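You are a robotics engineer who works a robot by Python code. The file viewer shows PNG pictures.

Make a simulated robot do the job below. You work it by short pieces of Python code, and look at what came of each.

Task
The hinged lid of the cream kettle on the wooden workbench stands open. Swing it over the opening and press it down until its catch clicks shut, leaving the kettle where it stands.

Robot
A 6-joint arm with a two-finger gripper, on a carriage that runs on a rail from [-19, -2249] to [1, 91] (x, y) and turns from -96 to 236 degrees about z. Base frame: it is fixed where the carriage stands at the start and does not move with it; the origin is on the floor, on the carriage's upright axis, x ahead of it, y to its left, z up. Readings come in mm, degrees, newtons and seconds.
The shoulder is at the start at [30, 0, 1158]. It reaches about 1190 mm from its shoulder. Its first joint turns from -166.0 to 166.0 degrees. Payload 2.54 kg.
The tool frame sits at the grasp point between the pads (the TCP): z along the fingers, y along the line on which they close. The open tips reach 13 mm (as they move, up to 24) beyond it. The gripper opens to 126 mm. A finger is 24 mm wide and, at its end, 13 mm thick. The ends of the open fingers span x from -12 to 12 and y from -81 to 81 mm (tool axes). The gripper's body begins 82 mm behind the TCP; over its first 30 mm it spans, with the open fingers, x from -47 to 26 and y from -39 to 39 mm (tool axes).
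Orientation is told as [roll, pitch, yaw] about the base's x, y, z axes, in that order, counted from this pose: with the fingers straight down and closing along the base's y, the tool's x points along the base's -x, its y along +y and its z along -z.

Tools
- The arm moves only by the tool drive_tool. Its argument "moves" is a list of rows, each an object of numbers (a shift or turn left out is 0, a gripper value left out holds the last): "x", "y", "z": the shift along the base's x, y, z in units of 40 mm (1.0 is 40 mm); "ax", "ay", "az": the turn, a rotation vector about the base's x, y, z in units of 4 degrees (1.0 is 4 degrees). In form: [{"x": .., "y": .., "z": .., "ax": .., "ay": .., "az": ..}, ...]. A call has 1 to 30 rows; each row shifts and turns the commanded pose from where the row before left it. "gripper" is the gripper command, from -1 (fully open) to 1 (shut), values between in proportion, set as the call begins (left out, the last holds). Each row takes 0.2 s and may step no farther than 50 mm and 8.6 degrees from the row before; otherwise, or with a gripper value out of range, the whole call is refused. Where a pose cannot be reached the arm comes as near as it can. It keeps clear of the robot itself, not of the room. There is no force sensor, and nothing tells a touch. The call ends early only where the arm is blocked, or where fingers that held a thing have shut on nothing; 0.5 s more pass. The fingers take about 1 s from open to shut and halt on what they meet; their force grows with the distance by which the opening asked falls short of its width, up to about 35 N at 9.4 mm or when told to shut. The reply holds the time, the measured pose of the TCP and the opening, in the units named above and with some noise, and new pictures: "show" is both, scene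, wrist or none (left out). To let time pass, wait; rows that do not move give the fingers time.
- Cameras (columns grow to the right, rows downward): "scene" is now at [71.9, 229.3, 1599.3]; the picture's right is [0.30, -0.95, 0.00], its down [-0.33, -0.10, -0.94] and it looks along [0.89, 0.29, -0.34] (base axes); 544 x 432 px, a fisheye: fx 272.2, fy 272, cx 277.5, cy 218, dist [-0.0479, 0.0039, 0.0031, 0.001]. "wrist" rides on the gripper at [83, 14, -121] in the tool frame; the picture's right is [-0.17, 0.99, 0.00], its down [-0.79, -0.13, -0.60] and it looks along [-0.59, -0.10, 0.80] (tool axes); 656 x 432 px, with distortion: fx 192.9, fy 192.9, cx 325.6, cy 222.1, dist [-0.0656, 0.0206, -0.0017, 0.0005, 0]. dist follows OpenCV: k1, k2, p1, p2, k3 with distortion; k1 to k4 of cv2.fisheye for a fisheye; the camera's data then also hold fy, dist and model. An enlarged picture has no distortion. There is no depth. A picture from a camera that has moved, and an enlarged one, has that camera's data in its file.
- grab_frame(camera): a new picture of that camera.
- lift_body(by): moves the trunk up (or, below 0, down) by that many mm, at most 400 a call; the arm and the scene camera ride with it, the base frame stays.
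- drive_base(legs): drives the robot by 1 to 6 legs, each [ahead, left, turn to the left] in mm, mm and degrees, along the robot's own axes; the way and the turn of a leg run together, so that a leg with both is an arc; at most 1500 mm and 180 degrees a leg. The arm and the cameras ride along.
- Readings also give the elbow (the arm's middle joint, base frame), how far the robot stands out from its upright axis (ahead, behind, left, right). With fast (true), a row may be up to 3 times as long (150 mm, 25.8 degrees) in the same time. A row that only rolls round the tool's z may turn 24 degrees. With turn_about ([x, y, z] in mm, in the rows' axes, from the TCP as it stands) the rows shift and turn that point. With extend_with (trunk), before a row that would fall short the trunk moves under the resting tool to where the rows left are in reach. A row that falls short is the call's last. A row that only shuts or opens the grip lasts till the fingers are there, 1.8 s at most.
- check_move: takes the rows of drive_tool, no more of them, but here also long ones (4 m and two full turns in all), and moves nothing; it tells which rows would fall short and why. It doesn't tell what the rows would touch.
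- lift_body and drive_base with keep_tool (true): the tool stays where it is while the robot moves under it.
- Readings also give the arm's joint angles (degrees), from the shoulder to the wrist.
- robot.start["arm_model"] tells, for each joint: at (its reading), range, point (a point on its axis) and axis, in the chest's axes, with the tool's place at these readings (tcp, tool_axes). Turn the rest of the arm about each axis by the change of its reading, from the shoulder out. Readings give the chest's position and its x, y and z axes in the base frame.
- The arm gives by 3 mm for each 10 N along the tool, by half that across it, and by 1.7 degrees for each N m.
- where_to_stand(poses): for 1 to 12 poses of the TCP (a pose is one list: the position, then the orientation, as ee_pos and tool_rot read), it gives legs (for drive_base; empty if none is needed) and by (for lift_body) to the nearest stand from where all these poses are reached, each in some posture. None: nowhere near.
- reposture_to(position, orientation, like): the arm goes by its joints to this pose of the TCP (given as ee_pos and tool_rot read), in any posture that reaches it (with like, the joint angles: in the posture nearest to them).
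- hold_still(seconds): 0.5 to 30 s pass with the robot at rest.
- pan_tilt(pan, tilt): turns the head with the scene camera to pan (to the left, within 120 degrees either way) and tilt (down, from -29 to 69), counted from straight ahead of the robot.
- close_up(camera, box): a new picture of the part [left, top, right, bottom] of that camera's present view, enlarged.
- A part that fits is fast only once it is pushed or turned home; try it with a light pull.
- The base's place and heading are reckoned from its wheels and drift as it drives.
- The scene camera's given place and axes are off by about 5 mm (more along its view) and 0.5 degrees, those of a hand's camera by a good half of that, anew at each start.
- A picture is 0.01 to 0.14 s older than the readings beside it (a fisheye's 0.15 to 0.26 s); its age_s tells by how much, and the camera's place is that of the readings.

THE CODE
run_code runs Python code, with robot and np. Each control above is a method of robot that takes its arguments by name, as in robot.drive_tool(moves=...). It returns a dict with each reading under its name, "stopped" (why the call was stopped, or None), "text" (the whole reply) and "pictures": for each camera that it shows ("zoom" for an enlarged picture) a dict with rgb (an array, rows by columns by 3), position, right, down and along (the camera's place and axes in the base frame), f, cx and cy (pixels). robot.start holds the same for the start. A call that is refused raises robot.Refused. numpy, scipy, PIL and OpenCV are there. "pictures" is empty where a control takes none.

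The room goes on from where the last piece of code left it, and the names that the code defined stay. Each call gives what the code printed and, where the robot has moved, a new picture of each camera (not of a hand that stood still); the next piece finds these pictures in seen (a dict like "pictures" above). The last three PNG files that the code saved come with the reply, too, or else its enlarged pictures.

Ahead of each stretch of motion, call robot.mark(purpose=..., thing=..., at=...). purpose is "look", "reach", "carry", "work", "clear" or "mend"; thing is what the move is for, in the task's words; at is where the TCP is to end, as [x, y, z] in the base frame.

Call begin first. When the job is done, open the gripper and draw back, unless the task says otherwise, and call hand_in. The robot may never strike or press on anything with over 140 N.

Request:
begin()

```text
The code runs in /workdir/runs/start0.
time_s: 0.0
ee_pos: [109.1, 675.9, 999.8]
tool_rot: [0.0, 0.0, 0.0]
opening: 124.9
joint angles: [-83.3, 37.6, 0.0, 132.1, 0.0, 90.0, 83.3]
elbow: [64.4, 269.4, 1510.3]
trunk travel left (down, up): [-378.0, 112.0]
robot x, y, heading: [-2.3, 0.4, -0.3]
stands out: [238.0, 238.0, 755.0, 2480.0]
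chest position: [1.3, 0.1, 1156.8]
chest axes: [[1.0, 0.0, 0.0], [0.0, 1.0, 0.0], [0.0, 0.0, 1.0]]
head pan, tilt: [17.7, 20.1]
at 0 s; pictures: scene, wrist
```

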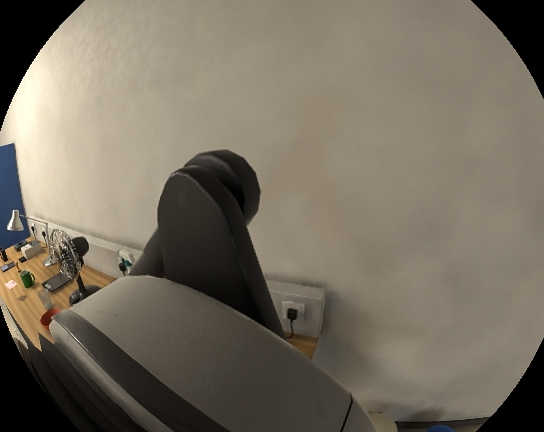

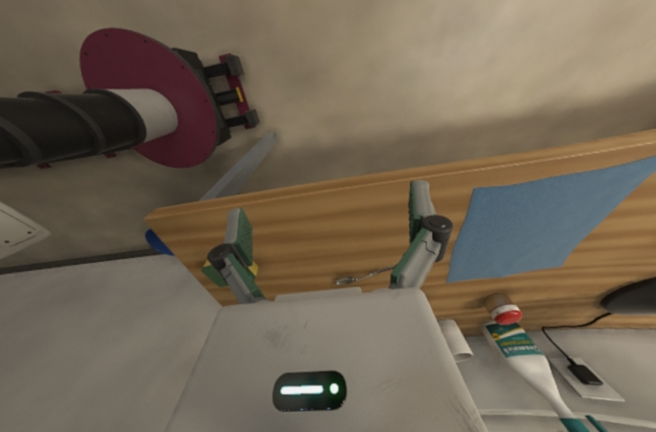

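```python
s=robot.start
for k,v in s.items():
    if k!='pictures': print(k,':',v)
for k,p in s['pictures'].items():
    print(k,{a:(b if a!='rgb' else b.shape) for a,b in p.items()})
from PIL import Image
for k,p in s['pictures'].items():
    im=Image.fromarray(p['rgb']); im=im.resize((im.width*2,im.height*2),Image.LANCZOS); im.save(f'{k}0.png')
```

```text
stopped : None
text : time_s: 0.0
ee_pos: [109.1, 675.9, 999.8]
tool_rot: [0.0, 0.0, 0.0]
opening: 124.9
joint angles: [-83.3, 37.6, 0.0, 132.1, 0.0, 90.0, 83.3]
elbow: [64.4, 269.4, 1510.3]
trunk travel left (down, up): [-378.0, 112.0]
robot x, y, heading: [-2.3, 0.4, -0.3]
stands out: [238.0, 238.0, 755.0, 2480.0]
chest position: [1.3, 0.1, 1156.8]
chest axes: [[1.0, 0.0, 0.0], [0.0, 1.0, 0.0], [0.0, 0.0, 1.0]]
head pan, tilt: [17.7, 20.1]
time_s : 0.0
ee_pos : [109.1, 675.9, 999.8]
tool_rot : [0.0, 0.0, 0.0]
opening : 124.9
joint angles : [-83.3, 37.6, 0.0, 132.1, 0.0, 90.0, 83.3]
elbow : [64.4, 269.4, 1510.3]
trunk travel left (down, up) : [-378.0, 112.0]
robot x, y, heading : [-2.3, 0.4, -0.3]
stands out : [238.0, 238.0, 755.0, 2480.0]
chest position : [1.3, 0.1, 1156.8]
chest axes : [[1.0, 0.0, 0.0], [0.0, 1.0, 0.0], [0.0, 0.0, 1.0]]
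head pan, tilt : [17.7, 20.1]
arm_model : {'at': [-83.34, 37.56, 0.0, 132.07, -0.01, 90.0, 83.34], 'range': [[-164.0, 164.0], [-52.0, 84.0], [0.0, 0.0], [28.0, 167.0], [-164.0, 164.0], [-115.0, 115.0], [-172.0, 172.0]], 'point': [[30.0, 0.0, -178.0], [30.0, 0.0, 0.0], [39.5, 81.2, 106.4], [61.6, 270.7, 354.5], [97.2, 575.1, 77.9], [108.8, 674.4, 77.9], [108.8, 674.4, 12.9]], 'axis': [[0.0, 0.0, -1.0], [0.0, 0.0, 0.0], [0.0, 0.0, 0.0], [0.0, 0.0, 0.0], [0.116, 0.9933, 0.0], [-0.9932, 0.116, -0.0001], [0.0001, 0.0, -1.0]], 'slides': [False, False, False, False, False, False, False], 'tcp': [108.8, 674.5, -157.8], 'tool_axes': [[-1.0, 0.0, -0.0001], [0.0, 1.0, 0.0], [0.0001, 0.0, -1.0]]}
scene {'position': array([  71.9,  229.3, 1599.3]), 'right': array([ 0.3046, -0.9525,  0.    ]), 'down': array([-0.3266, -0.1044, -0.9394]), 'along': array([ 0.8947,  0.2861, -0.3429]), 'f': 272.2, 'cx': 277.5, 'cy': 218.0, 'fy': 272.0, 'dist': array([-0.0479,  0.0039,  0.0031,  0.001 ]), 'model': 'fisheye', 'age_s': 0.218, 'rgb': (432, 544, 3)}
wrist {'position': array([  25.6,  689.9, 1120.3]), 'right': array([ 1.653e-01,  9.863e-01, -5.000e-04]), 'down': array([ 0.7908, -0.1322,  0.5977]), 'along': array([ 0.5893, -0.0993, -0.8018]), 'f': 192.9, 'cx': 325.6, 'cy': 222.1, 'fy': 192.9, 'dist': array([-0.0656,  0.0206, -0.0017,  0.0005,  0.    ]), 'model': 'radial', 'age_s': 0.04, 'rgb': (432, 656, 3)}
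at 0 s; pictures: scene0.png, wrist0.png
```

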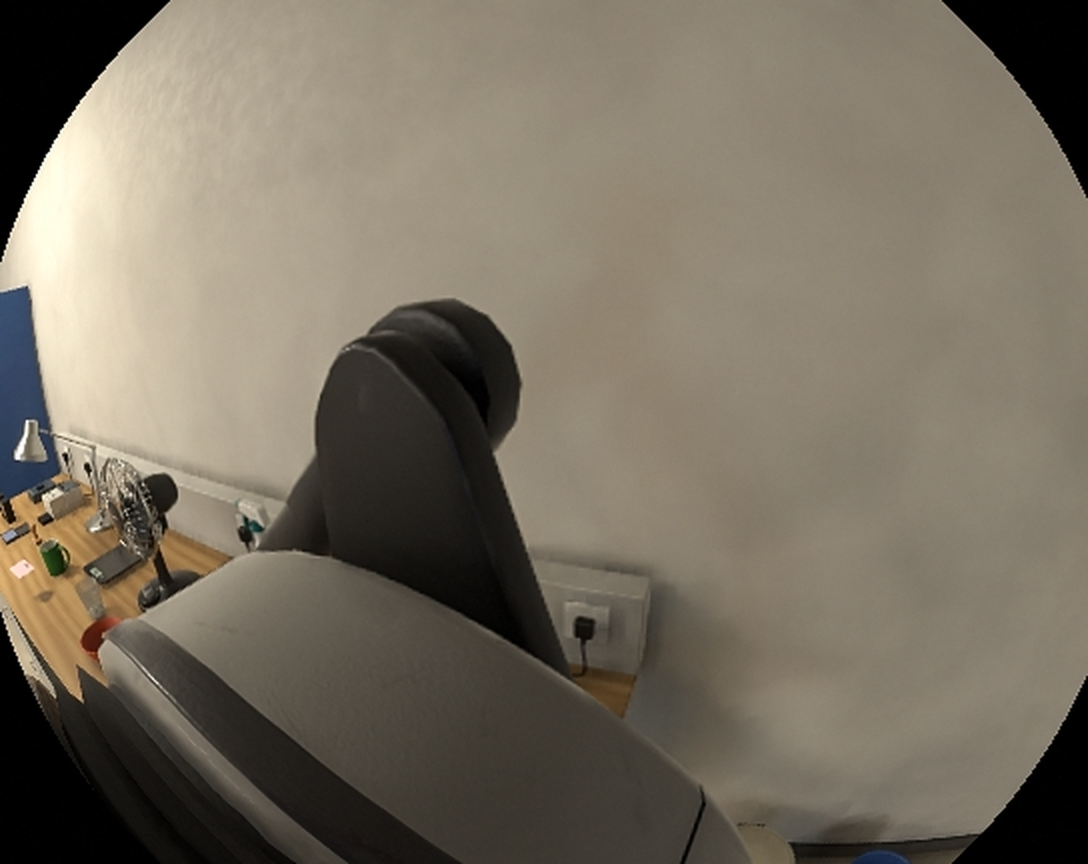

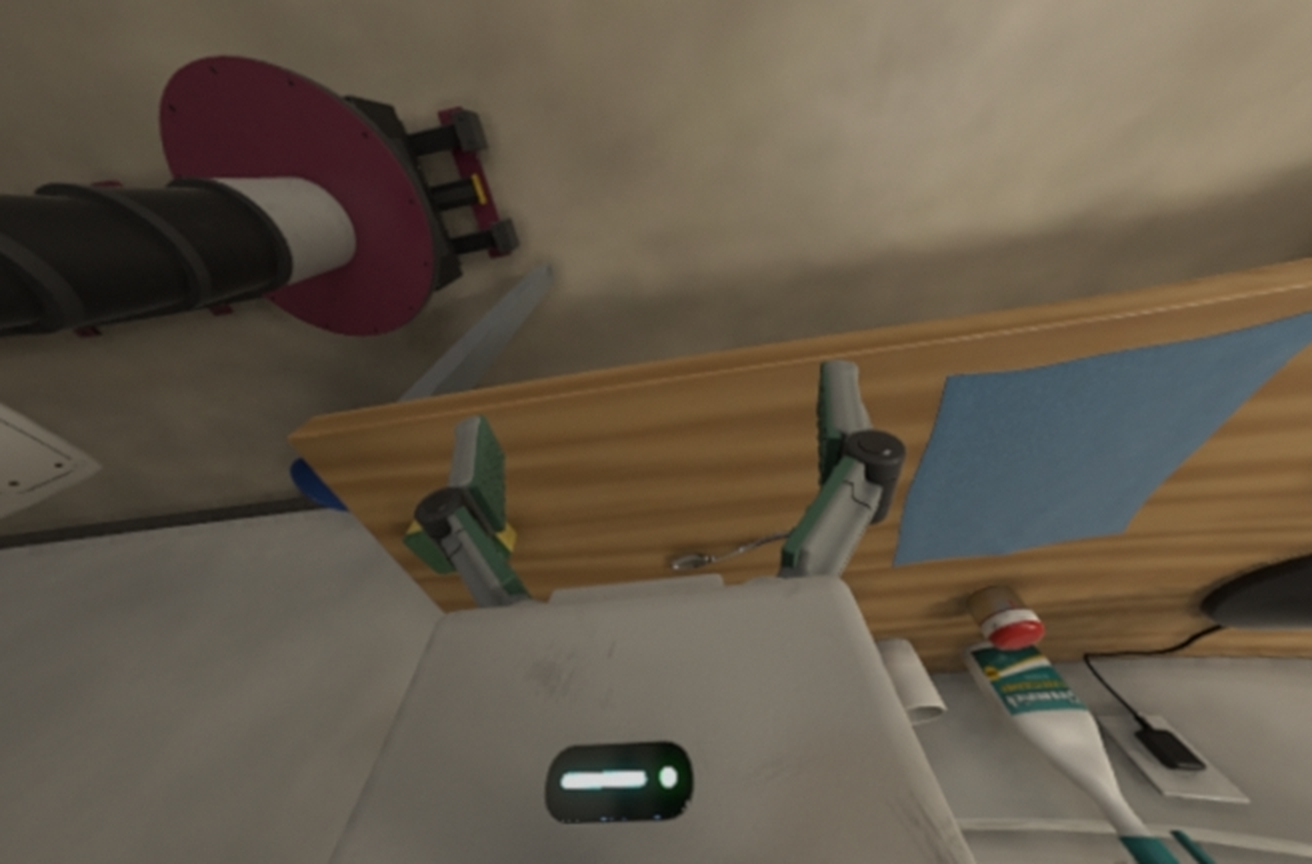

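```python
import cv2
from scipy.spatial.transform import Rotation as Ro
np.set_printoptions(precision=2,suppress=True)
def ray(p,u,v):
    K=np.array([[p['f'],0,p['cx']],[0,p.get('fy',p['f']),p['cy']],[0,0,1.]])
    pt=np.array([[[u,v]]],float)
    m=p.get('model'); d=p.get('dist')
    if m=='fisheye': x,y=cv2.fisheye.undistortPoints(pt,K,np.array(d,float))[0,0]
    elif d is not None: x,y=cv2.undistortPointsIter(pt,K,np.array(d,float),None,None,(3,100,1e-9))[0,0]
    else: x,y=(u-p['cx'])/K[0,0],(v-p['cy'])/K[1,1]
    r=x*np.array(p['right'])+y*np.array(p['down'])+np.array(p['along'])
    return r/np.linalg.norm(r)
def onz(p,u,v,z):
    r=ray(p,u,v);o=np.array(p['position']);return o+r*(z-o[2])/r[2]
def proj(p,P):
    P=np.atleast_2d(np.array(P,float))-np.array(p['position'])
    C=np.c_[P@np.array(p['right']),P@np.array(p['down']),P@np.array(p['along'])]
    K=np.array([[p['f'],0,p['cx']],[0,p.get('fy',p['f']),p['cy']],[0,0,1.]])
    m=p.get('model'); d=p.get('dist')
    if m=='fisheye': return cv2.fisheye.projectPoints(C[None],np.zeros(3),np.zeros(3),K,np.array(d,float))[0][0]
    return cv2.projectPoints(C,np.zeros(3),np.zeros(3),K,None if d is None else np.array(d,float))[0][:,0]
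def tri(obs):
    A=np.zeros((3,3));b=np.zeros(3)
    for p,u,v in obs:
        r=ray(p,u,v);M=np.eye(3)-np.outer(r,r);A+=M;b+=M@np.array(p['position'])
    X=np.linalg.solve(A,b)
    return X,[np.linalg.norm(np.cross(X-np.array(p['position']),ray(p,u,v))) for p,u,v in obs]
W0=s['pictures']['wrist'];S0=s['pictures']['scene']
for z in (700,750,800,850,900):
    print(z,[onz(W0,*q,z) for q in [(145,218),(222,306),(650,143),(545,329),(473,188),(448,281)]],onz(S0,319,338,z), onz(S0,292,337,z))
z=robot.close_up(camera='scene',box=[230,260,400,400]); print({k:v for k,v in z['pictures']['zoom'].items() if k!='rgb'}, z['pictures']['zoom']['rgb'].shape)
z=robot.close_up(camera='scene',box=[0,190,170,350])
```

```text
700 [array([237.88, 140.25, 700.  ]), array([698.35, 133.82, 700.  ]), array([ 245.15, 1341.85,  700.  ]), array([1192.83, 1627.17,  700.  ]), array([ 291.52, 1014.59,  700.  ]), array([ 674.14, 1034.74,  700.  ])] [962.36 316.39 700.  ] [937.19 436.93 700.  ]
750 [array([212.63, 205.64, 750.  ]), array([618.32, 199.97, 750.  ]), array([ 219.03, 1264.29,  750.  ]), array([1053.98, 1515.67,  750.  ]), array([259.88, 975.97, 750.  ]), array([596.98, 993.72, 750.  ])] [912.85 311.55 750.  ] [889.08 425.38 750.  ]
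800 [array([187.38, 271.03, 800.  ]), array([538.29, 266.12, 800.  ]), array([ 192.91, 1186.73,  800.  ]), array([ 915.12, 1404.17,  800.  ]), array([228.25, 937.34, 800.  ]), array([519.83, 952.69, 800.  ])] [863.35 306.71 800.  ] [840.97 413.84 800.  ]
850 [array([162.12, 336.42, 850.  ]), array([458.25, 332.28, 850.  ]), array([ 166.79, 1109.17,  850.  ]), array([ 776.26, 1292.67,  850.  ]), array([196.61, 898.71, 850.  ]), array([442.68, 911.67, 850.  ])] [813.84 301.86 850.  ] [792.86 402.3  850.  ]
900 [array([136.87, 401.8 , 900.  ]), array([378.22, 398.43, 900.  ]), array([ 140.68, 1031.62,  900.  ]), array([ 637.4 , 1181.17,  900.  ]), array([164.98, 860.09, 900.  ]), array([365.53, 870.65, 900.  ])] [764.33 297.02 900.  ] [744.75 390.75 900.  ]
{'position': array([  71.9,  229.3, 1599.3]), 'right': array([ 0.3 , -0.95,  0.  ]), 'down': array([-0.33, -0.1 , -0.94]), 'along': array([ 0.89,  0.29, -0.34]), 'f': 657.4, 'cx': 141.8, 'cy': -78.7, 'age_s': 0.218} (544, 544, 3)
at 0 s; pictures: 002_zoom.png, 003_zoom.png
```

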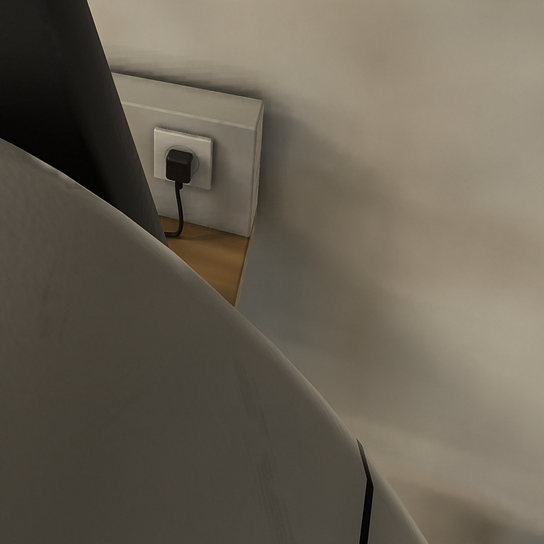

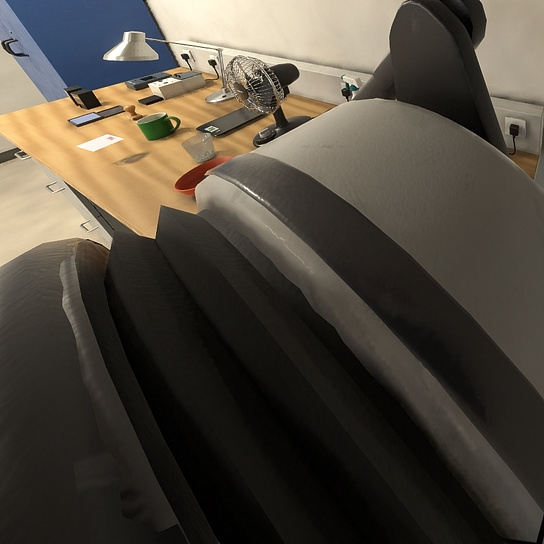

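```python
def row(d,rv=(0,0,0)):
    return dict(x=d[0]/40,y=d[1]/40,z=d[2]/40,ax=rv[0]/4,ay=rv[1]/4,az=rv[2]/4)
p0=np.array(s['ee_pos'])
for tgt,rv in [((330,450,1100),(0,0,0)),((400,550,1300),(0,0,0)),((400,480,1200),(20,-20,0)),((380,420,1200),(25,-25,0))]:
    r=robot.check_move(moves=[row(np.array(tgt)-p0,rv)]); print(tgt,r['text'],'\n')
print(robot.where_to_stand(poses=[[650,600,1100,0,0,0],[750,650,1200,0,0,0]]))
z=robot.close_up(camera='wrist',box=[180,220,520,400])
```

```text
(330, 450, 1100) would fall short: row 1 (row 1: the arm would meet the robot's body; short by 329.0 mm and 0.0 degrees; the last pose is in reach with the trunk moved by -50.0 mm; with extend_with the robot looks for a place from which the rows are in reach) 

(400, 550, 1300) would fall short: row 1 (row 1: the arm would meet the robot's body; short by 434.0 mm and 0.0 degrees; the last pose is in reach with the trunk moved by -250.0 mm; with extend_with the robot looks for a place from which the rows are in reach) 

(400, 480, 1200) would fall short: row 1 (row 1: the arm would meet the robot's body; short by 401.0 mm and 28.0 degrees; another posture of the arm reaches the last pose; with extend_with the robot looks for a place from which the rows are in reach) 

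(380, 420, 1200) would fall short: row 1 (row 1: the arm would meet the robot's body; short by 422.0 mm and 35.0 degrees; another posture of the arm reaches the last pose; with extend_with the robot looks for a place from which the rows are in reach) 

{'stopped': None, 'text': 'legs: None\nby: None', 'legs': None, 'by': None, 'pictures': {}}
at 0 s; pictures: scene, wrist, 009_zoom.png
```

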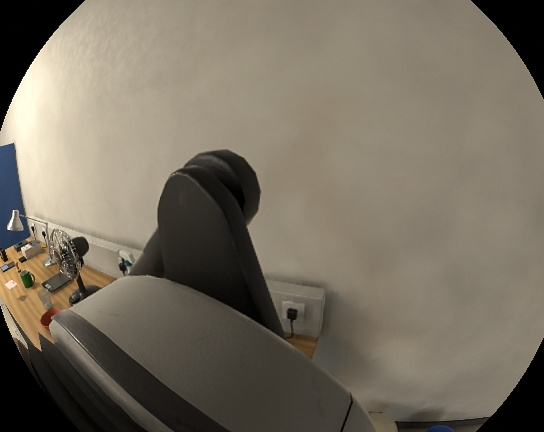

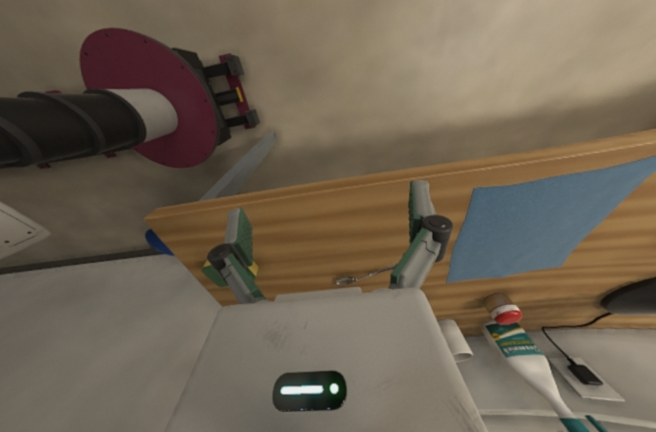

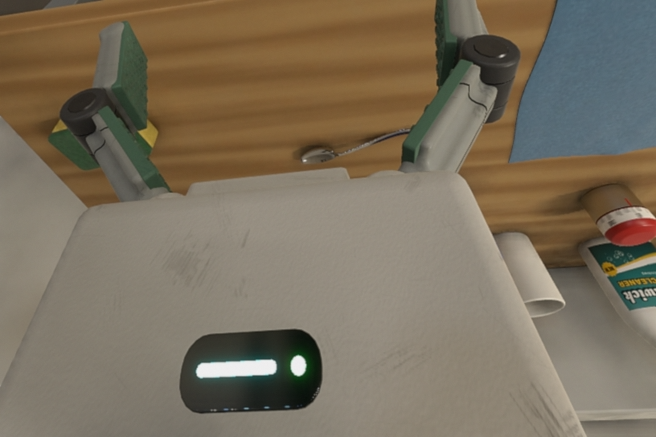

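```python
for tgt,rv in [((330,650,1000),(0,0,0)),((350,650,1100),(0,0,0)),((400,650,1200),(0,0,0)),((450,550,1000),(0,0,0)),((109,750,1000),(0,0,0)),((109,676,1050),(0,0,0)),((109,676,950),(0,0,0)),((250,700,1100),(0,-35,0)),((300,650,1100),(0,-35,0)),((350,620,1100),(0,-35,0)),((350,620,1150),(0,-45,0)),((500,600,1300),(0,0,0))]:
    r=robot.check_move(moves=[row(np.array(tgt)-p0,rv)]); print(tgt,rv,r['text'],'\n')
for P in ([650,600,1100],[600,550,1100],[600,550,1250],[700,500,1200]):
    print(P,robot.where_to_stand(poses=[P+[0,0,0]])['text'])
```

```text
(330, 650, 1000) (0, 0, 0) every row is in reach 

(350, 650, 1100) (0, 0, 0) would fall short: row 1 (row 1: the arm would meet the robot's body; short by 254.0 mm and 0.0 degrees; another posture of the arm reaches the last pose; with extend_with the robot looks for a place from which the rows are in reach) 

(400, 650, 1200) (0, 0, 0) would fall short: row 1 (row 1: the arm would meet the robot's body; short by 349.0 mm and 0.0 degrees; another posture of the arm reaches the last pose; with extend_with the robot looks for a place from which the rows are in reach) 

(450, 550, 1000) (0, 0, 0) would fall short: row 1 (row 1: the arm would meet the robot's body; short by 351.0 mm and 0.0 degrees; another posture of the arm reaches the last pose; with extend_with the robot looks for a place from which the rows are in reach) 

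(109, 750, 1000) (0, 0, 0) every row is in reach 

(109, 676, 1050) (0, 0, 0) would fall short: row 1 (row 1: the arm would meet the robot's body; short by 47.0 mm and 0.0 degrees; the last pose is in reach with the trunk moved by 50.0 mm; with extend_with the robot looks for a place from which the rows are in reach) 

(109, 676, 950) (0, 0, 0) every row is in reach 

(250, 700, 1100) (0, -35, 0) would fall short: row 1 (row 1: the arm would meet the robot's body; short by 168.0 mm and 34.0 degrees; the last pose is in reach with the trunk moved by 50.0 mm; with extend_with the robot looks for a place from which the rows are in reach) 

(300, 650, 1100) (0, -35, 0) would fall short: row 1 (row 1: the arm would meet the robot's body; short by 212.0 mm and 34.0 degrees; the last pose is in reach with the trunk moved by 100.0 mm; with extend_with the robot looks for a place from which the rows are in reach) 

(350, 620, 1100) (0, -35, 0) would fall short: row 1 (row 1: the arm would meet the robot's body; short by 262.0 mm and 34.0 degrees; the last pose is in reach with the trunk moved by 100.0 mm; with extend_with the robot looks for a place from which the rows are in reach) 

(350, 620, 1150) (0, -45, 0) would fall short: row 1 (row 1: the arm would meet the robot's body; short by 285.0 mm and 45.0 degrees; no clear posture reaches the last pose from here; it does with the tool turned by [-21.0, 0.0, -21.0] degrees about the base axes; with extend_with the robot looks for a place from which the rows are in reach) 

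(500, 600, 1300) (0, 0, 0) would fall short: row 1 (row 1: the arm would meet the robot's body; short by 494.0 mm and 0.0 degrees; another posture of the arm reaches the last pose; with extend_with the robot looks for a place from which the rows are in reach) 

[650, 600, 1100] legs: [[0.8, 94.5, 0.0]]
by: 100.0
[600, 550, 1100] legs: [[0.6, 66.6, 0.0]]
by: 0.0
[600, 550, 1250] legs: [[0.8, 94.5, 0.0]]
by: 100.0
[700, 500, 1200] legs: [[0.8, 94.5, 0.0]]
by: 100.0
at 0 s; pictures: scene, wrist
```

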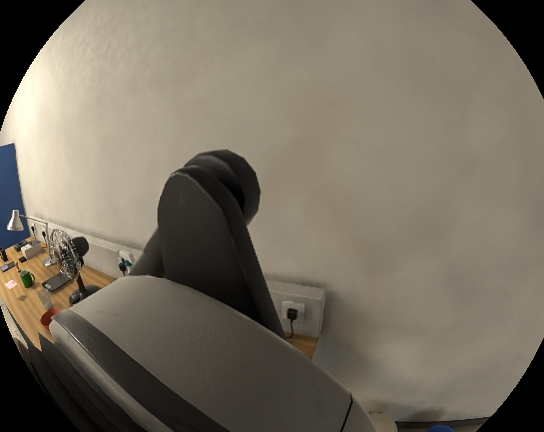

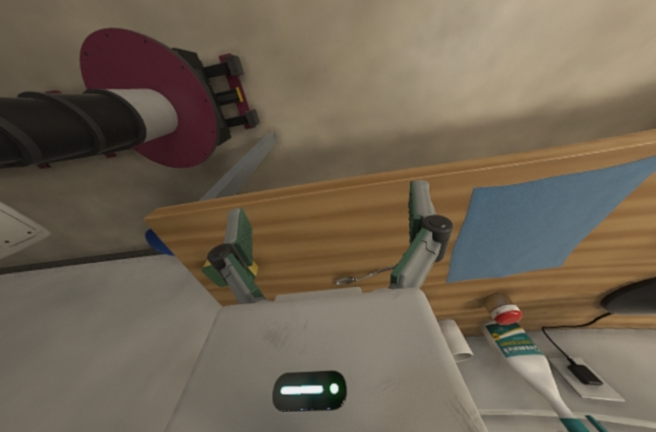

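```python
robot.mark(purpose='reach',thing='lid of the cream kettle',at=[109,676,1105])
r=robot.lift_body(by=105);print(r['text'])
```

```text
time_s: 1.0
ee_pos: [109.0, 674.8, 1009.0]
tool_rot: [0.0, 0.0, 0.0]
opening: 124.6
joint angles: [-83.3, 37.5, 0.0, 131.8, 0.0, 90.0, 83.3]
elbow: [59.9, 270.9, 1521.4]
trunk travel left (down, up): [-386.0, 104.0]
robot x, y, heading: [-2.3, 0.5, -0.3]
stands out: [238.0, 238.0, 756.0, 2480.0]
chest position: [-0.3, -1.2, 1165.7]
chest axes: [[1.0, 0.0, 0.0001], [0.0, 1.0, 0.0003], [-0.0001, -0.0003, 1.0]]
head pan, tilt: [17.7, 20.1]
stopped: the arm was blocked (arm near the robot's body); the commanded pose is now the measured one
at 1 s; pictures: scene, wrist
```

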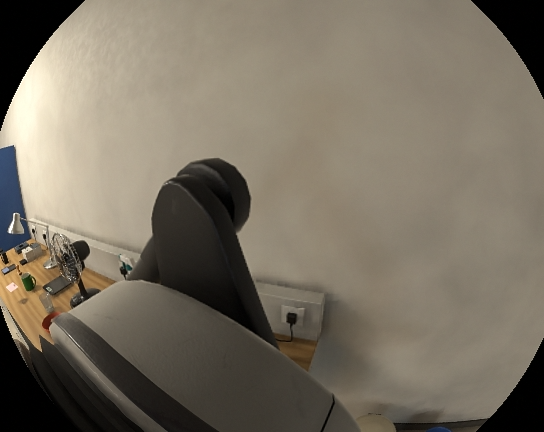

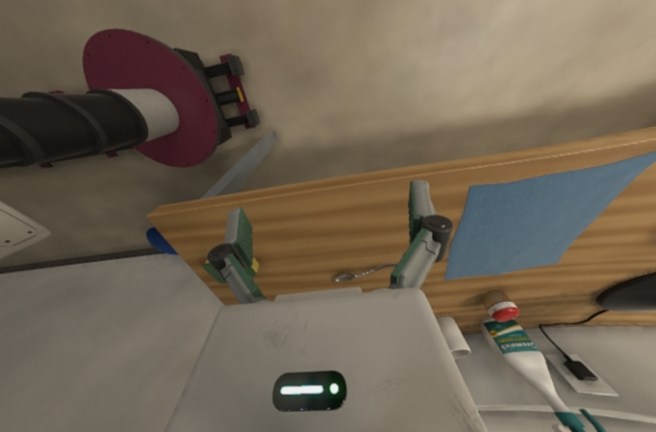

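```python
cur=r
def lin(p_from,p_to,rv=(0,0,0),step=35,rstep=6):
    d=np.array(p_to,float)-np.array(p_from,float);rv=np.array(rv,float)
    n=int(max(1,np.ceil(np.linalg.norm(d)/step),np.ceil(np.linalg.norm(rv)/rstep)))
    return [row(d/n,rv/n) for _ in range(n)]
tgt=[300,680,1009]
mv=lin(cur['ee_pos'],tgt,step=28)
c=robot.check_move(moves=mv);print(c['text'])
if 'every row' in c['text']:
    robot.mark(purpose='reach',thing='lid of the cream kettle',at=tgt)
    cur=robot.drive_tool(moves=mv);print(cur['text'])
```

```text
every row is in reach
time_s: 2.9
ee_pos: [300.4, 678.4, 1009.5]
tool_rot: [0.0, 0.1, 0.0]
opening: 124.6
joint angles: [-68.3, 42.6, 0.0, 127.4, 0.1, 90.1, 68.3]
elbow: [141.2, 281.3, 1497.2]
joints allow a turn about the tool's z of: [100.0, -240.0]
trunk travel left (down, up): [-386.0, 104.0]
robot x, y, heading: [-2.3, 0.4, -0.3]
stands out: [349.0, 238.0, 760.0, 2480.0]
chest position: [-0.4, -1.1, 1166.1]
chest axes: [[1.0, 0.0001, 0.0002], [-0.0001, 1.0, 0.0001], [-0.0002, -0.0001, 1.0]]
head pan, tilt: [17.7, 20.1]
at 3 s; pictures: scene, wrist
```

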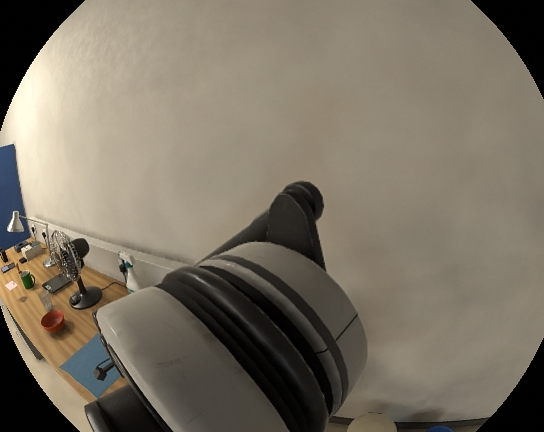

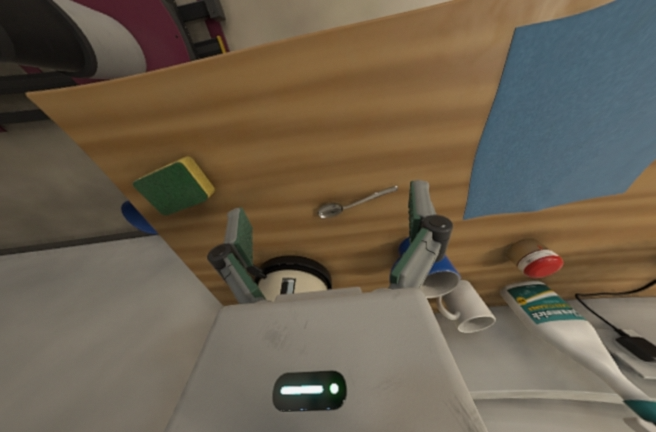

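```python
W1=seen['wrist'];S1=seen['scene']
print(tri([(W0,145,218),(W1,26,93)]))
print(tri([(W0,448,281),(W1,464,218)]))
print(tri([(W0,473,188),(W1,515,29)]))
print(tri([(W0,345,281),(W1,330,210)]))
zb=tri([(W0,473,188),(W1,515,29)])[0][2]
for q in [(296,256),(259,268),(332,276),(222,306),(186,157),(430,275)]: print(q,onz(W1,*q,zb))
z=robot.close_up(camera='wrist',box=[220,220,400,330])
```

```text
(array([166.81, 322.87, 842.5 ]), [np.float64(2.275077544881269), np.float64(2.27507754488125)])
(array([470.22, 925.72, 831.78]), [np.float64(0.6968254018121034), np.float64(0.696825401811934)])
(array([202.55, 906.29, 840.82]), [np.float64(0.38251583195836625), np.float64(0.38251583195836136)])
(array([396.44, 671.65, 850.68]), [np.float64(0.7520378378438853), np.float64(0.7520378378436481)])
(296, 256) [507.68 579.56 840.82]
(259, 268) [533.11 484.26 840.82]
(332, 276) [588.21 646.34 840.82]
(222, 306) [677.92 311.22 840.82]
(186, 157) [269.85 466.32 840.82]
(430, 275) [627.14 880.09 840.82]
at 3 s; pictures: 033_zoom.png
```

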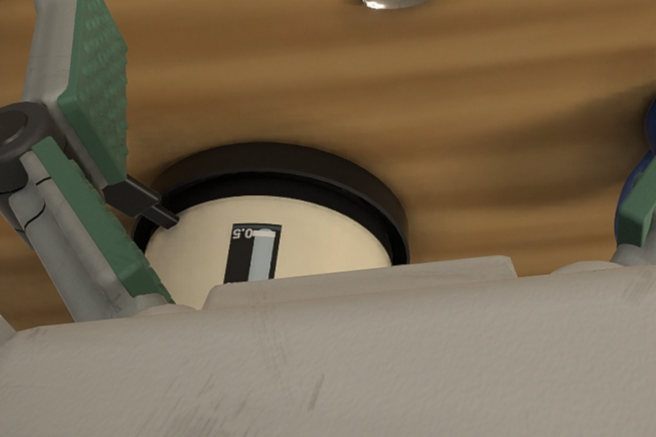

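```python
robot.mark(purpose='reach',thing='lid of the cream kettle',at=[300,679,1108])
cur=robot.drive_base(legs=[[0,0,45]],keep_tool=True);print(cur['text'])
if not cur['stopped']:
    cur=robot.lift_body(by=98);print(cur['text'])
```

```text
time_s: 9.7
ee_pos: [294.4, 682.4, 1008.8]
tool_rot: [0.0, 0.2, 0.8]
opening: 124.6
joint angles: [-22.0, 41.0, 0.0, 128.8, 0.2, 90.1, 66.8]
elbow: [133.3, 291.7, 1504.0]
trunk travel left (down, up): [-386.0, 104.0]
robot x, y, heading: [2.0, 1.7, 45.6]
stands out: [758.0, 1871.0, 363.0, 1818.0]
chest position: [-0.2, -0.9, 1166.1]
chest axes: [[0.7018, 0.7124, 0.0], [-0.7124, 0.7018, -0.0001], [0.0, 0.0, 1.0]]
head pan, tilt: [17.7, 20.1]
time_s: 11.3
ee_pos: [294.5, 681.8, 1105.9]
tool_rot: [0.0, 0.2, 0.8]
opening: 124.6
joint angles: [-22.0, 41.1, 0.0, 128.9, 0.2, 90.1, 66.8]
elbow: [133.6, 293.5, 1603.1]
trunk travel left (down, up): [-484.0, 6.0]
robot x, y, heading: [2.0, 1.7, 45.6]
stands out: [758.0, 1871.0, 363.0, 1818.0]
chest position: [0.7, 0.1, 1264.5]
chest axes: [[0.7019, 0.7122, -0.0001], [-0.7122, 0.7019, 0.0], [0.0, 0.0001, 1.0]]
head pan, tilt: [17.7, 20.0]
at 11 s; pictures: scene, wrist
```

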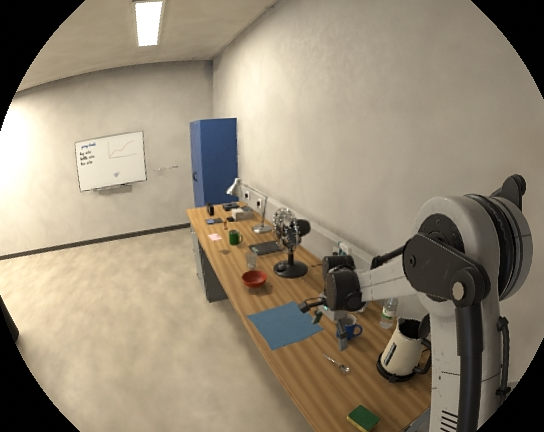

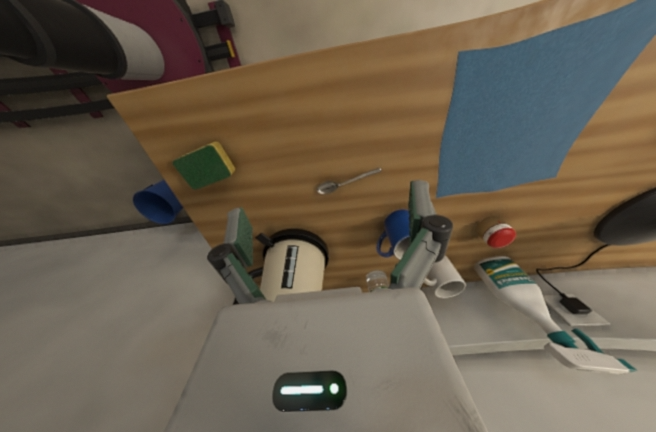

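```python
W2=seen['wrist'];S2=seen['scene']
print({k:v for k,v in S2.items() if k!='rgb'})
Z2=robot.close_up(camera='scene',box=[360,300,450,390])['pictures']['zoom']
ZW2=robot.close_up(camera='wrist',box=[230,210,370,310])['pictures']['zoom']
def save(p,name,sc=2,crop=None,gamma=1.0):
    a=p['rgb'] if isinstance(p,dict) else p
    a=(255*(a/255.)**gamma).astype(np.uint8)
    im=Image.fromarray(a)
    if crop: im=im.crop(crop)
    im.resize((int(im.width*sc),int(im.height*sc)),Image.LANCZOS).save(name)
save(Z2,'z2.png',2,gamma=0.7);save(ZW2,'zw2.png',1.5,gamma=0.7)
```

```text
{'position': array([-112.8,  212.3, 1705.2]), 'right': array([ 0.89, -0.45,  0.  ]), 'down': array([-0.15, -0.31, -0.94]), 'along': array([ 0.42,  0.84, -0.34]), 'f': 272.2, 'cx': 277.5, 'cy': 218.0, 'fy': 272.0, 'dist': array([-0.05,  0.  ,  0.  ,  0.  ]), 'model': 'fisheye', 'age_s': 0.222}
at 11 s; pictures: z2.png, zw2.png
```

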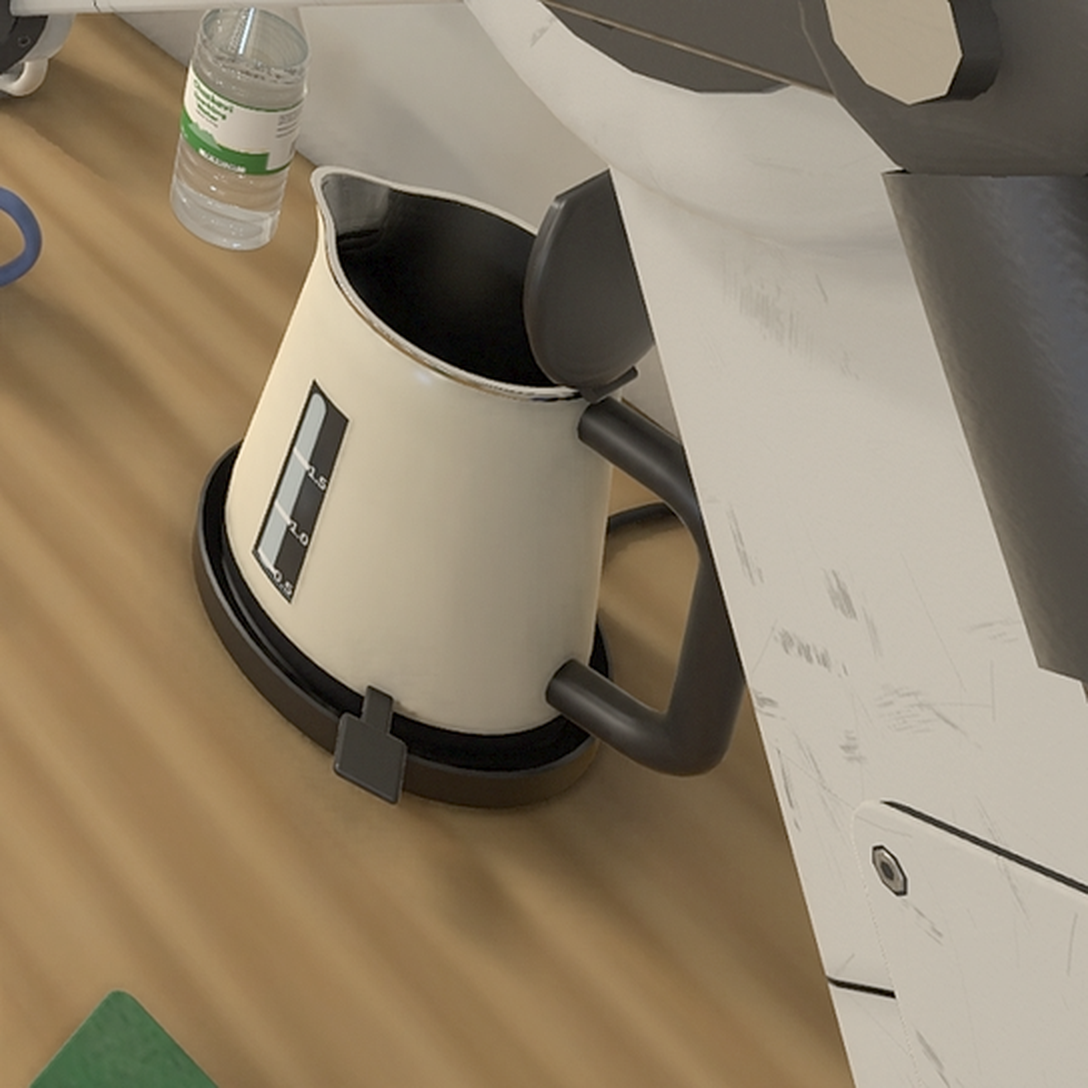

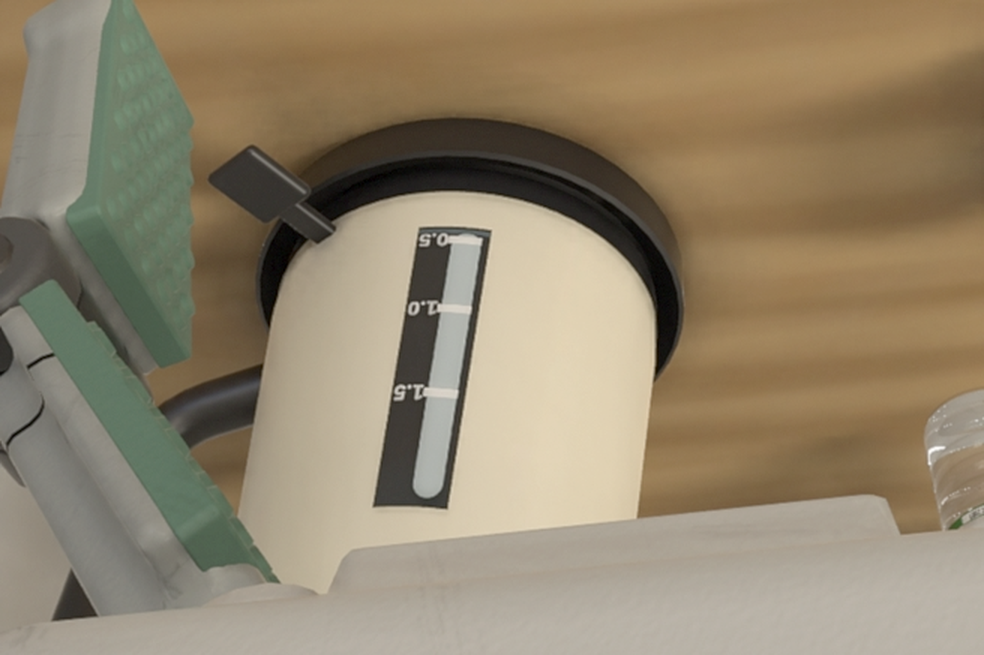

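```python
pairs=[((315,380),(447,508)),((349,420),(374,505)),((252,553),(491,230)),((291,602),(419,227)),((333,768),(251,146)),((397,801),(209,180))]
for a,b in pairs:
    print(tri([(Z2,a[0]/2,a[1]/2),(ZW2,b[0]/1.5,b[1]/1.5)]))
from scipy.optimize import least_squares
def circ(P):
    P=np.array(P)[:,:2];f=least_squares(lambda q:np.linalg.norm(P-q[:2],axis=1)-q[2],[*P.mean(0),60]);return f.x,np.abs(f.fun).max()
bw=[(310,168),(350,138),(400,123),(460,117),(520,122),(580,142),(630,175),(665,215)]
bs=[(194,580),(205,625),(240,675),(285,717),(325,748),(420,794),(470,806),(520,806),(565,793)]
for z in (836,841,846):
    print(z,circ([onz(ZW2,u/1.5,v/1.5,z) for u,v in bw]),circ([onz(Z2,u/2,v/2,z) for u,v in bs]))
rim=[(338,265),(355,295),(385,327),(420,352),(460,372),(500,384),(545,389),(400,189),(440,195),(480,207),(510,220),(533,234)]
for z in (1020,1030,1040,1050,1060,1070):
    print(z,circ([onz(Z2,u/2,v/2,z) for u,v in rim]),'spout',onz(Z2,316/2,171/2,z),'hinge',onz(Z2,590/2,398/2,z+4),onz(Z2,635/2,372/2,z+4))
```

```text
(array([538.4 , 577.74, 998.91]), [np.float64(4.473566487070638), np.float64(4.473566487070594)])
(array([532.72, 555.82, 999.51]), [np.float64(4.55837543658747), np.float64(4.558375436587627)])
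(array([524.62, 582.08, 889.25]), [np.float64(4.939889892518642), np.float64(4.939889892518604)])
(array([518.67, 555.9 , 890.39]), [np.float64(5.483859835540804), np.float64(5.483859835540732)])
(array([478.84, 501.  , 879.48]), [np.float64(5.0534928725861405), np.float64(5.053492872586176)])
(array([492.41, 479.39, 878.98]), [np.float64(4.796662809489407), np.float64(4.7966628094896215)])
836 (array([592.9 , 552.9 ,  90.91]), np.float64(0.7533042207344494)) (array([610.82, 557.95,  95.99]), np.float64(1.9316931007195848))
841 (array([588.01, 554.72,  89.74]), np.float64(0.7436439978849165)) (array([606.66, 555.97,  95.44]), np.float64(1.9205811987260262))
846 (array([583.12, 556.55,  88.58]), np.float64(0.7339837739262123)) (array([602.5 , 553.98,  94.88]), np.float64(1.9094693019562072))
1020 (array([639.87, 573.38,  59.91]), np.float64(1.7413089956241166)) spout [ 638.62  657.33 1020.  ] hinge [ 623.16  505.16 1024.  ] [ 655.5  504.3 1024. ]
1030 (array([628.89, 568.11,  59.04]), np.float64(1.71589584629195)) spout [ 627.65  650.84 1030.  ] hinge [ 612.36  500.86 1034.  ] [ 644.23  500.02 1034.  ]
1040 (array([617.9 , 562.84,  58.16]), np.float64(1.690482696626944)) spout [ 616.69  644.34 1040.  ] hinge [ 601.55  496.56 1044.  ] [ 632.95  495.73 1044.  ]
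1050 (array([606.92, 557.57,  57.29]), np.float64(1.6650695473793036)) spout [ 605.72  637.85 1050.  ] hinge [ 590.75  492.26 1054.  ] [ 621.67  491.44 1054.  ]
1060 (array([595.93, 552.3 ,  56.41]), np.float64(1.6396563975251937)) spout [ 594.75  631.35 1060.  ] hinge [ 579.95  487.96 1064.  ] [ 610.39  487.16 1064.  ]
1070 (array([584.95, 547.04,  55.54]), np.float64(1.6142432485330573)) spout [ 583.79  624.86 1070.  ] hinge [ 569.14  483.67 1074.  ] [ 599.11  482.87 1074.  ]
at 11 s; pictures: none, as the robot has not moved
```

```python
def onx(p,u,v,x):
    r=ray(p,u,v);o=np.array(p['position']);return o+r*(x-o[0])/r[0]
for x in (565,575,585,595): print(x,onx(Z2,556/2,197/2,x),onx(Z2,607/2,171/2,x+25))
for x in (538,542,546): print(x,onx(Z2,524/2,300/2,x))
from scipy.interpolate import CubicSpline
def path(pts,rv=(0,0,0),step=30,ease=True):
    pts=np.array(pts,float);t=np.r_[0,np.cumsum(np.linalg.norm(np.diff(pts,axis=0),axis=1))]
    cs=CubicSpline(t,pts,bc_type='natural');n=int(np.ceil(t[-1]/step))+(2 if ease else 0)
    w=np.ones(n)
    if ease and n>=4: w[0]=w[-1]=0.35;w[1]=w[-2]=0.75
    u=np.r_[0,np.cumsum(w)]/w.sum();P=cs(u*t[-1])
    return [row(P[i+1]-P[i],np.array(rv)*(u[i+1]-u[i])) for i in range(n)],P
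mv,P=path([cur['ee_pos'],[385,520,1170],[495,410,1205]],rv=(0,-0.2,-0.8));print(P)
print(robot.check_move(moves=mv)['text'])
print(robot.check_move(moves=mv+[row((100,10,-55)),row((0,120,0)),row((0,50,-100))])['text'])
```

```text
565 [ 565.    513.78 1156.52] [ 590.    509.4  1163.23]
575 [ 575.    518.23 1148.42] [ 600.    513.62 1155.52]
585 [ 585.    522.68 1140.33] [ 610.    517.85 1147.81]
595 [ 595.    527.12 1132.23] [ 620.    522.08 1140.1 ]
538 [ 538.    502.89 1123.97]
542 [ 542.    504.68 1120.4 ]
546 [ 546.    506.47 1116.83]
[[ 294.5   681.8  1105.9 ]
 [ 298.57  673.01 1109.53]
 [ 307.33  654.19 1117.3 ]
 [ 319.26  629.25 1127.54]
 [ 331.7   604.62 1137.53]
 [ 344.9   580.43 1147.18]
 [ 359.1   556.83 1156.35]
 [ 374.53  533.96 1164.94]
 [ 391.45  511.96 1172.84]
 [ 409.87  490.86 1180.03]
 [ 429.52  470.48 1186.64]
 [ 450.1   450.65 1192.82]
 [ 471.3   431.19 1198.7 ]
 [ 487.44  416.73 1203.01]
 [ 495.    410.   1205.  ]]
every row is in reach
every row is in reach
at 11 s; pictures: scene, wrist
```

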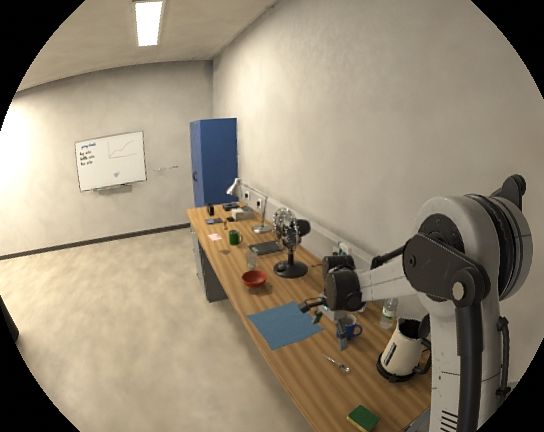

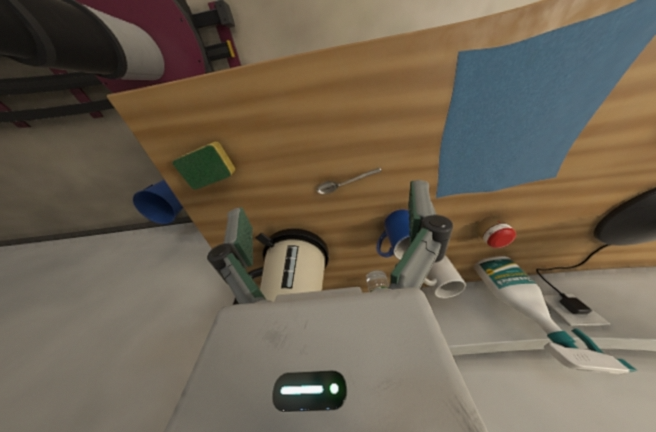

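```python
tgt=[500,440,1205]
mv,P=path([cur['ee_pos'],[385,535,1172],tgt],rv=(0,-0.2,-0.8))
c=robot.check_move(moves=mv);print(c['text'])
if 'every row' in c['text']:
    robot.mark(purpose='reach',thing='lid of the cream kettle',at=tgt)
    cur=robot.drive_tool(moves=mv,gripper=1);print(cur['text'])
    Z3=robot.close_up(camera='scene',box=[370,285,470,385])['pictures']['zoom']
    save(Z3,'z3.png',2,gamma=0.7)
```

```text
every row is in reach
time_s: 14.6
ee_pos: [498.6, 439.1, 1207.1]
tool_rot: [0.0, 0.2, -0.1]
opening: 0.0
joint angles: [4.3, 25.3, 0.0, 123.1, 0.2, 90.3, 41.2]
elbow: [166.5, 147.1, 1668.7]
joints allow a turn about the tool's z of: [130.0, -210.0]
trunk travel left (down, up): [-484.0, 6.0]
robot x, y, heading: [2.0, 1.7, 45.6]
stands out: [710.0, 1871.0, 322.0, 1818.0]
chest position: [0.6, 0.1, 1264.2]
chest axes: [[0.7019, 0.7123, 0.0], [-0.7123, 0.7019, -0.0001], [-0.0001, 0.0001, 1.0]]
head pan, tilt: [17.7, 20.1]
at 15 s; pictures: scene, wrist, z3.png
```

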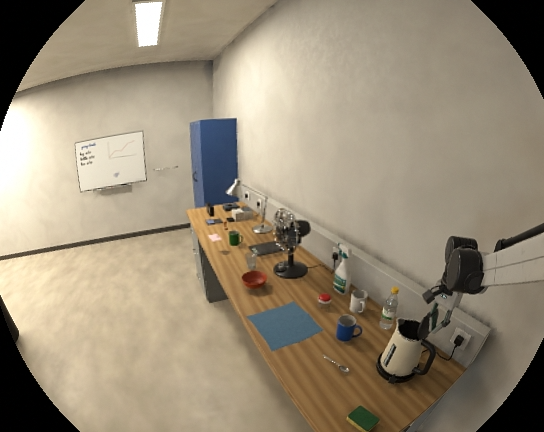

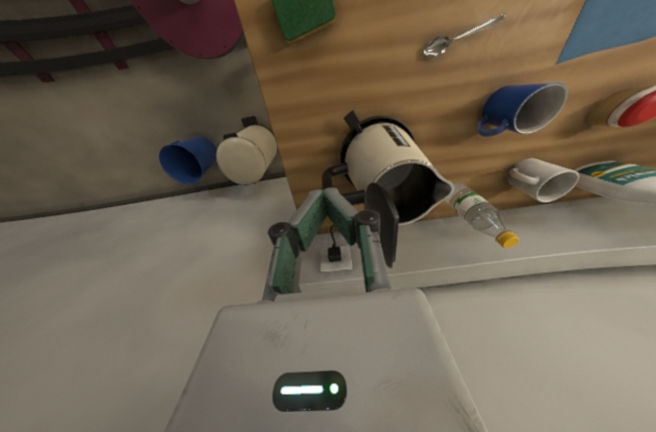

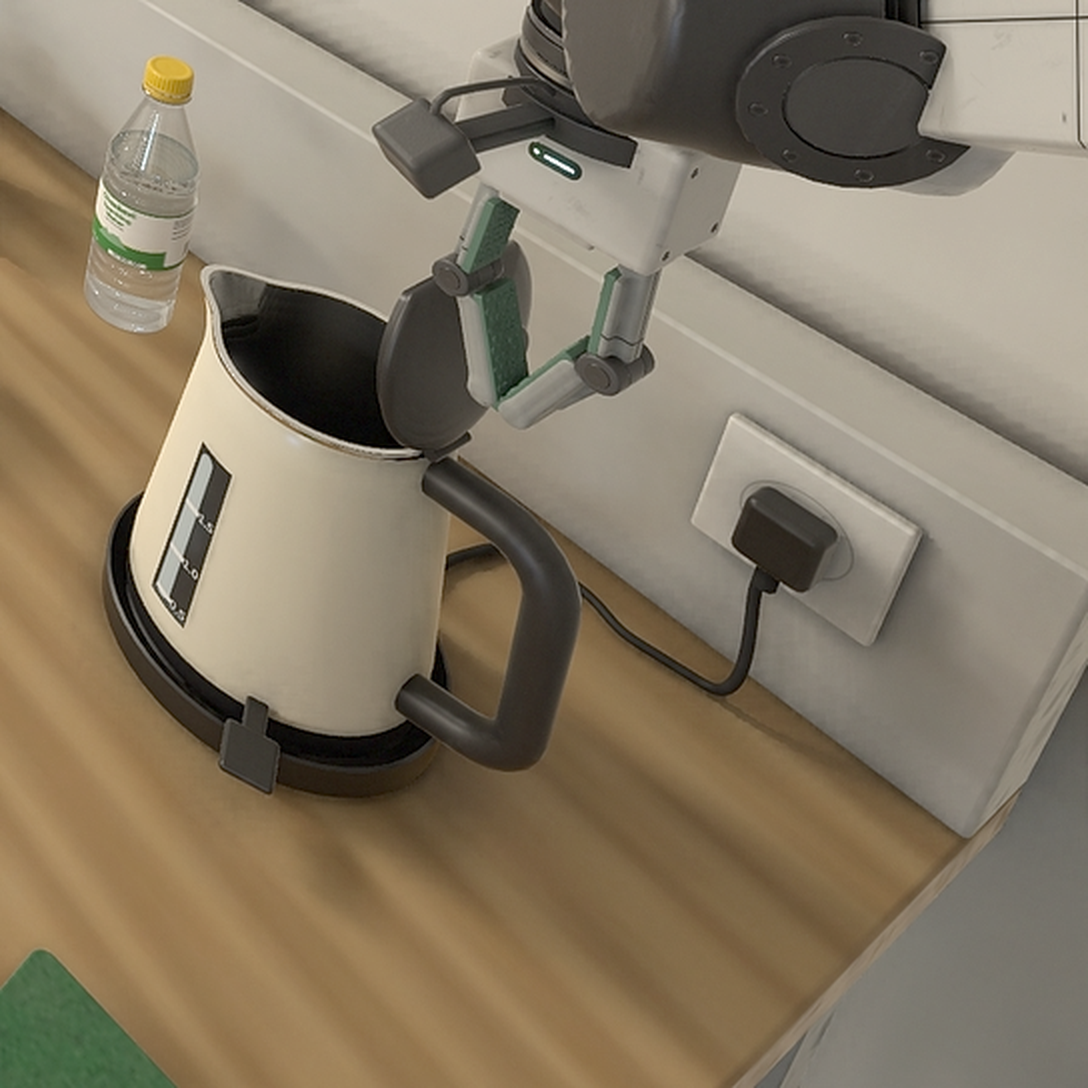

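```python
W3=seen['wrist'];S3=seen['scene']
ZW3=robot.close_up(camera='wrist',box=[290,105,470,275])['pictures']['zoom']
ZW3b=robot.close_up(camera='wrist',box=[345,150,465,270])['pictures']['zoom']
Z3b=robot.close_up(camera='scene',box=[392,298,452,350])['pictures']['zoom']
print(ZW3['rgb'].shape,ZW3b['rgb'].shape,Z3b['rgb'].shape)
save(ZW3,'zw3.png',1.5,gamma=0.6);save(ZW3b,'zw3b.png',1.5,gamma=0.6);save(Z3b,'z3b.png',2,gamma=0.6)
```

```text
(437, 656, 3) (437, 656, 3) (544, 544, 3)
at 15 s; pictures: zw3.png, zw3b.png, z3b.png
```

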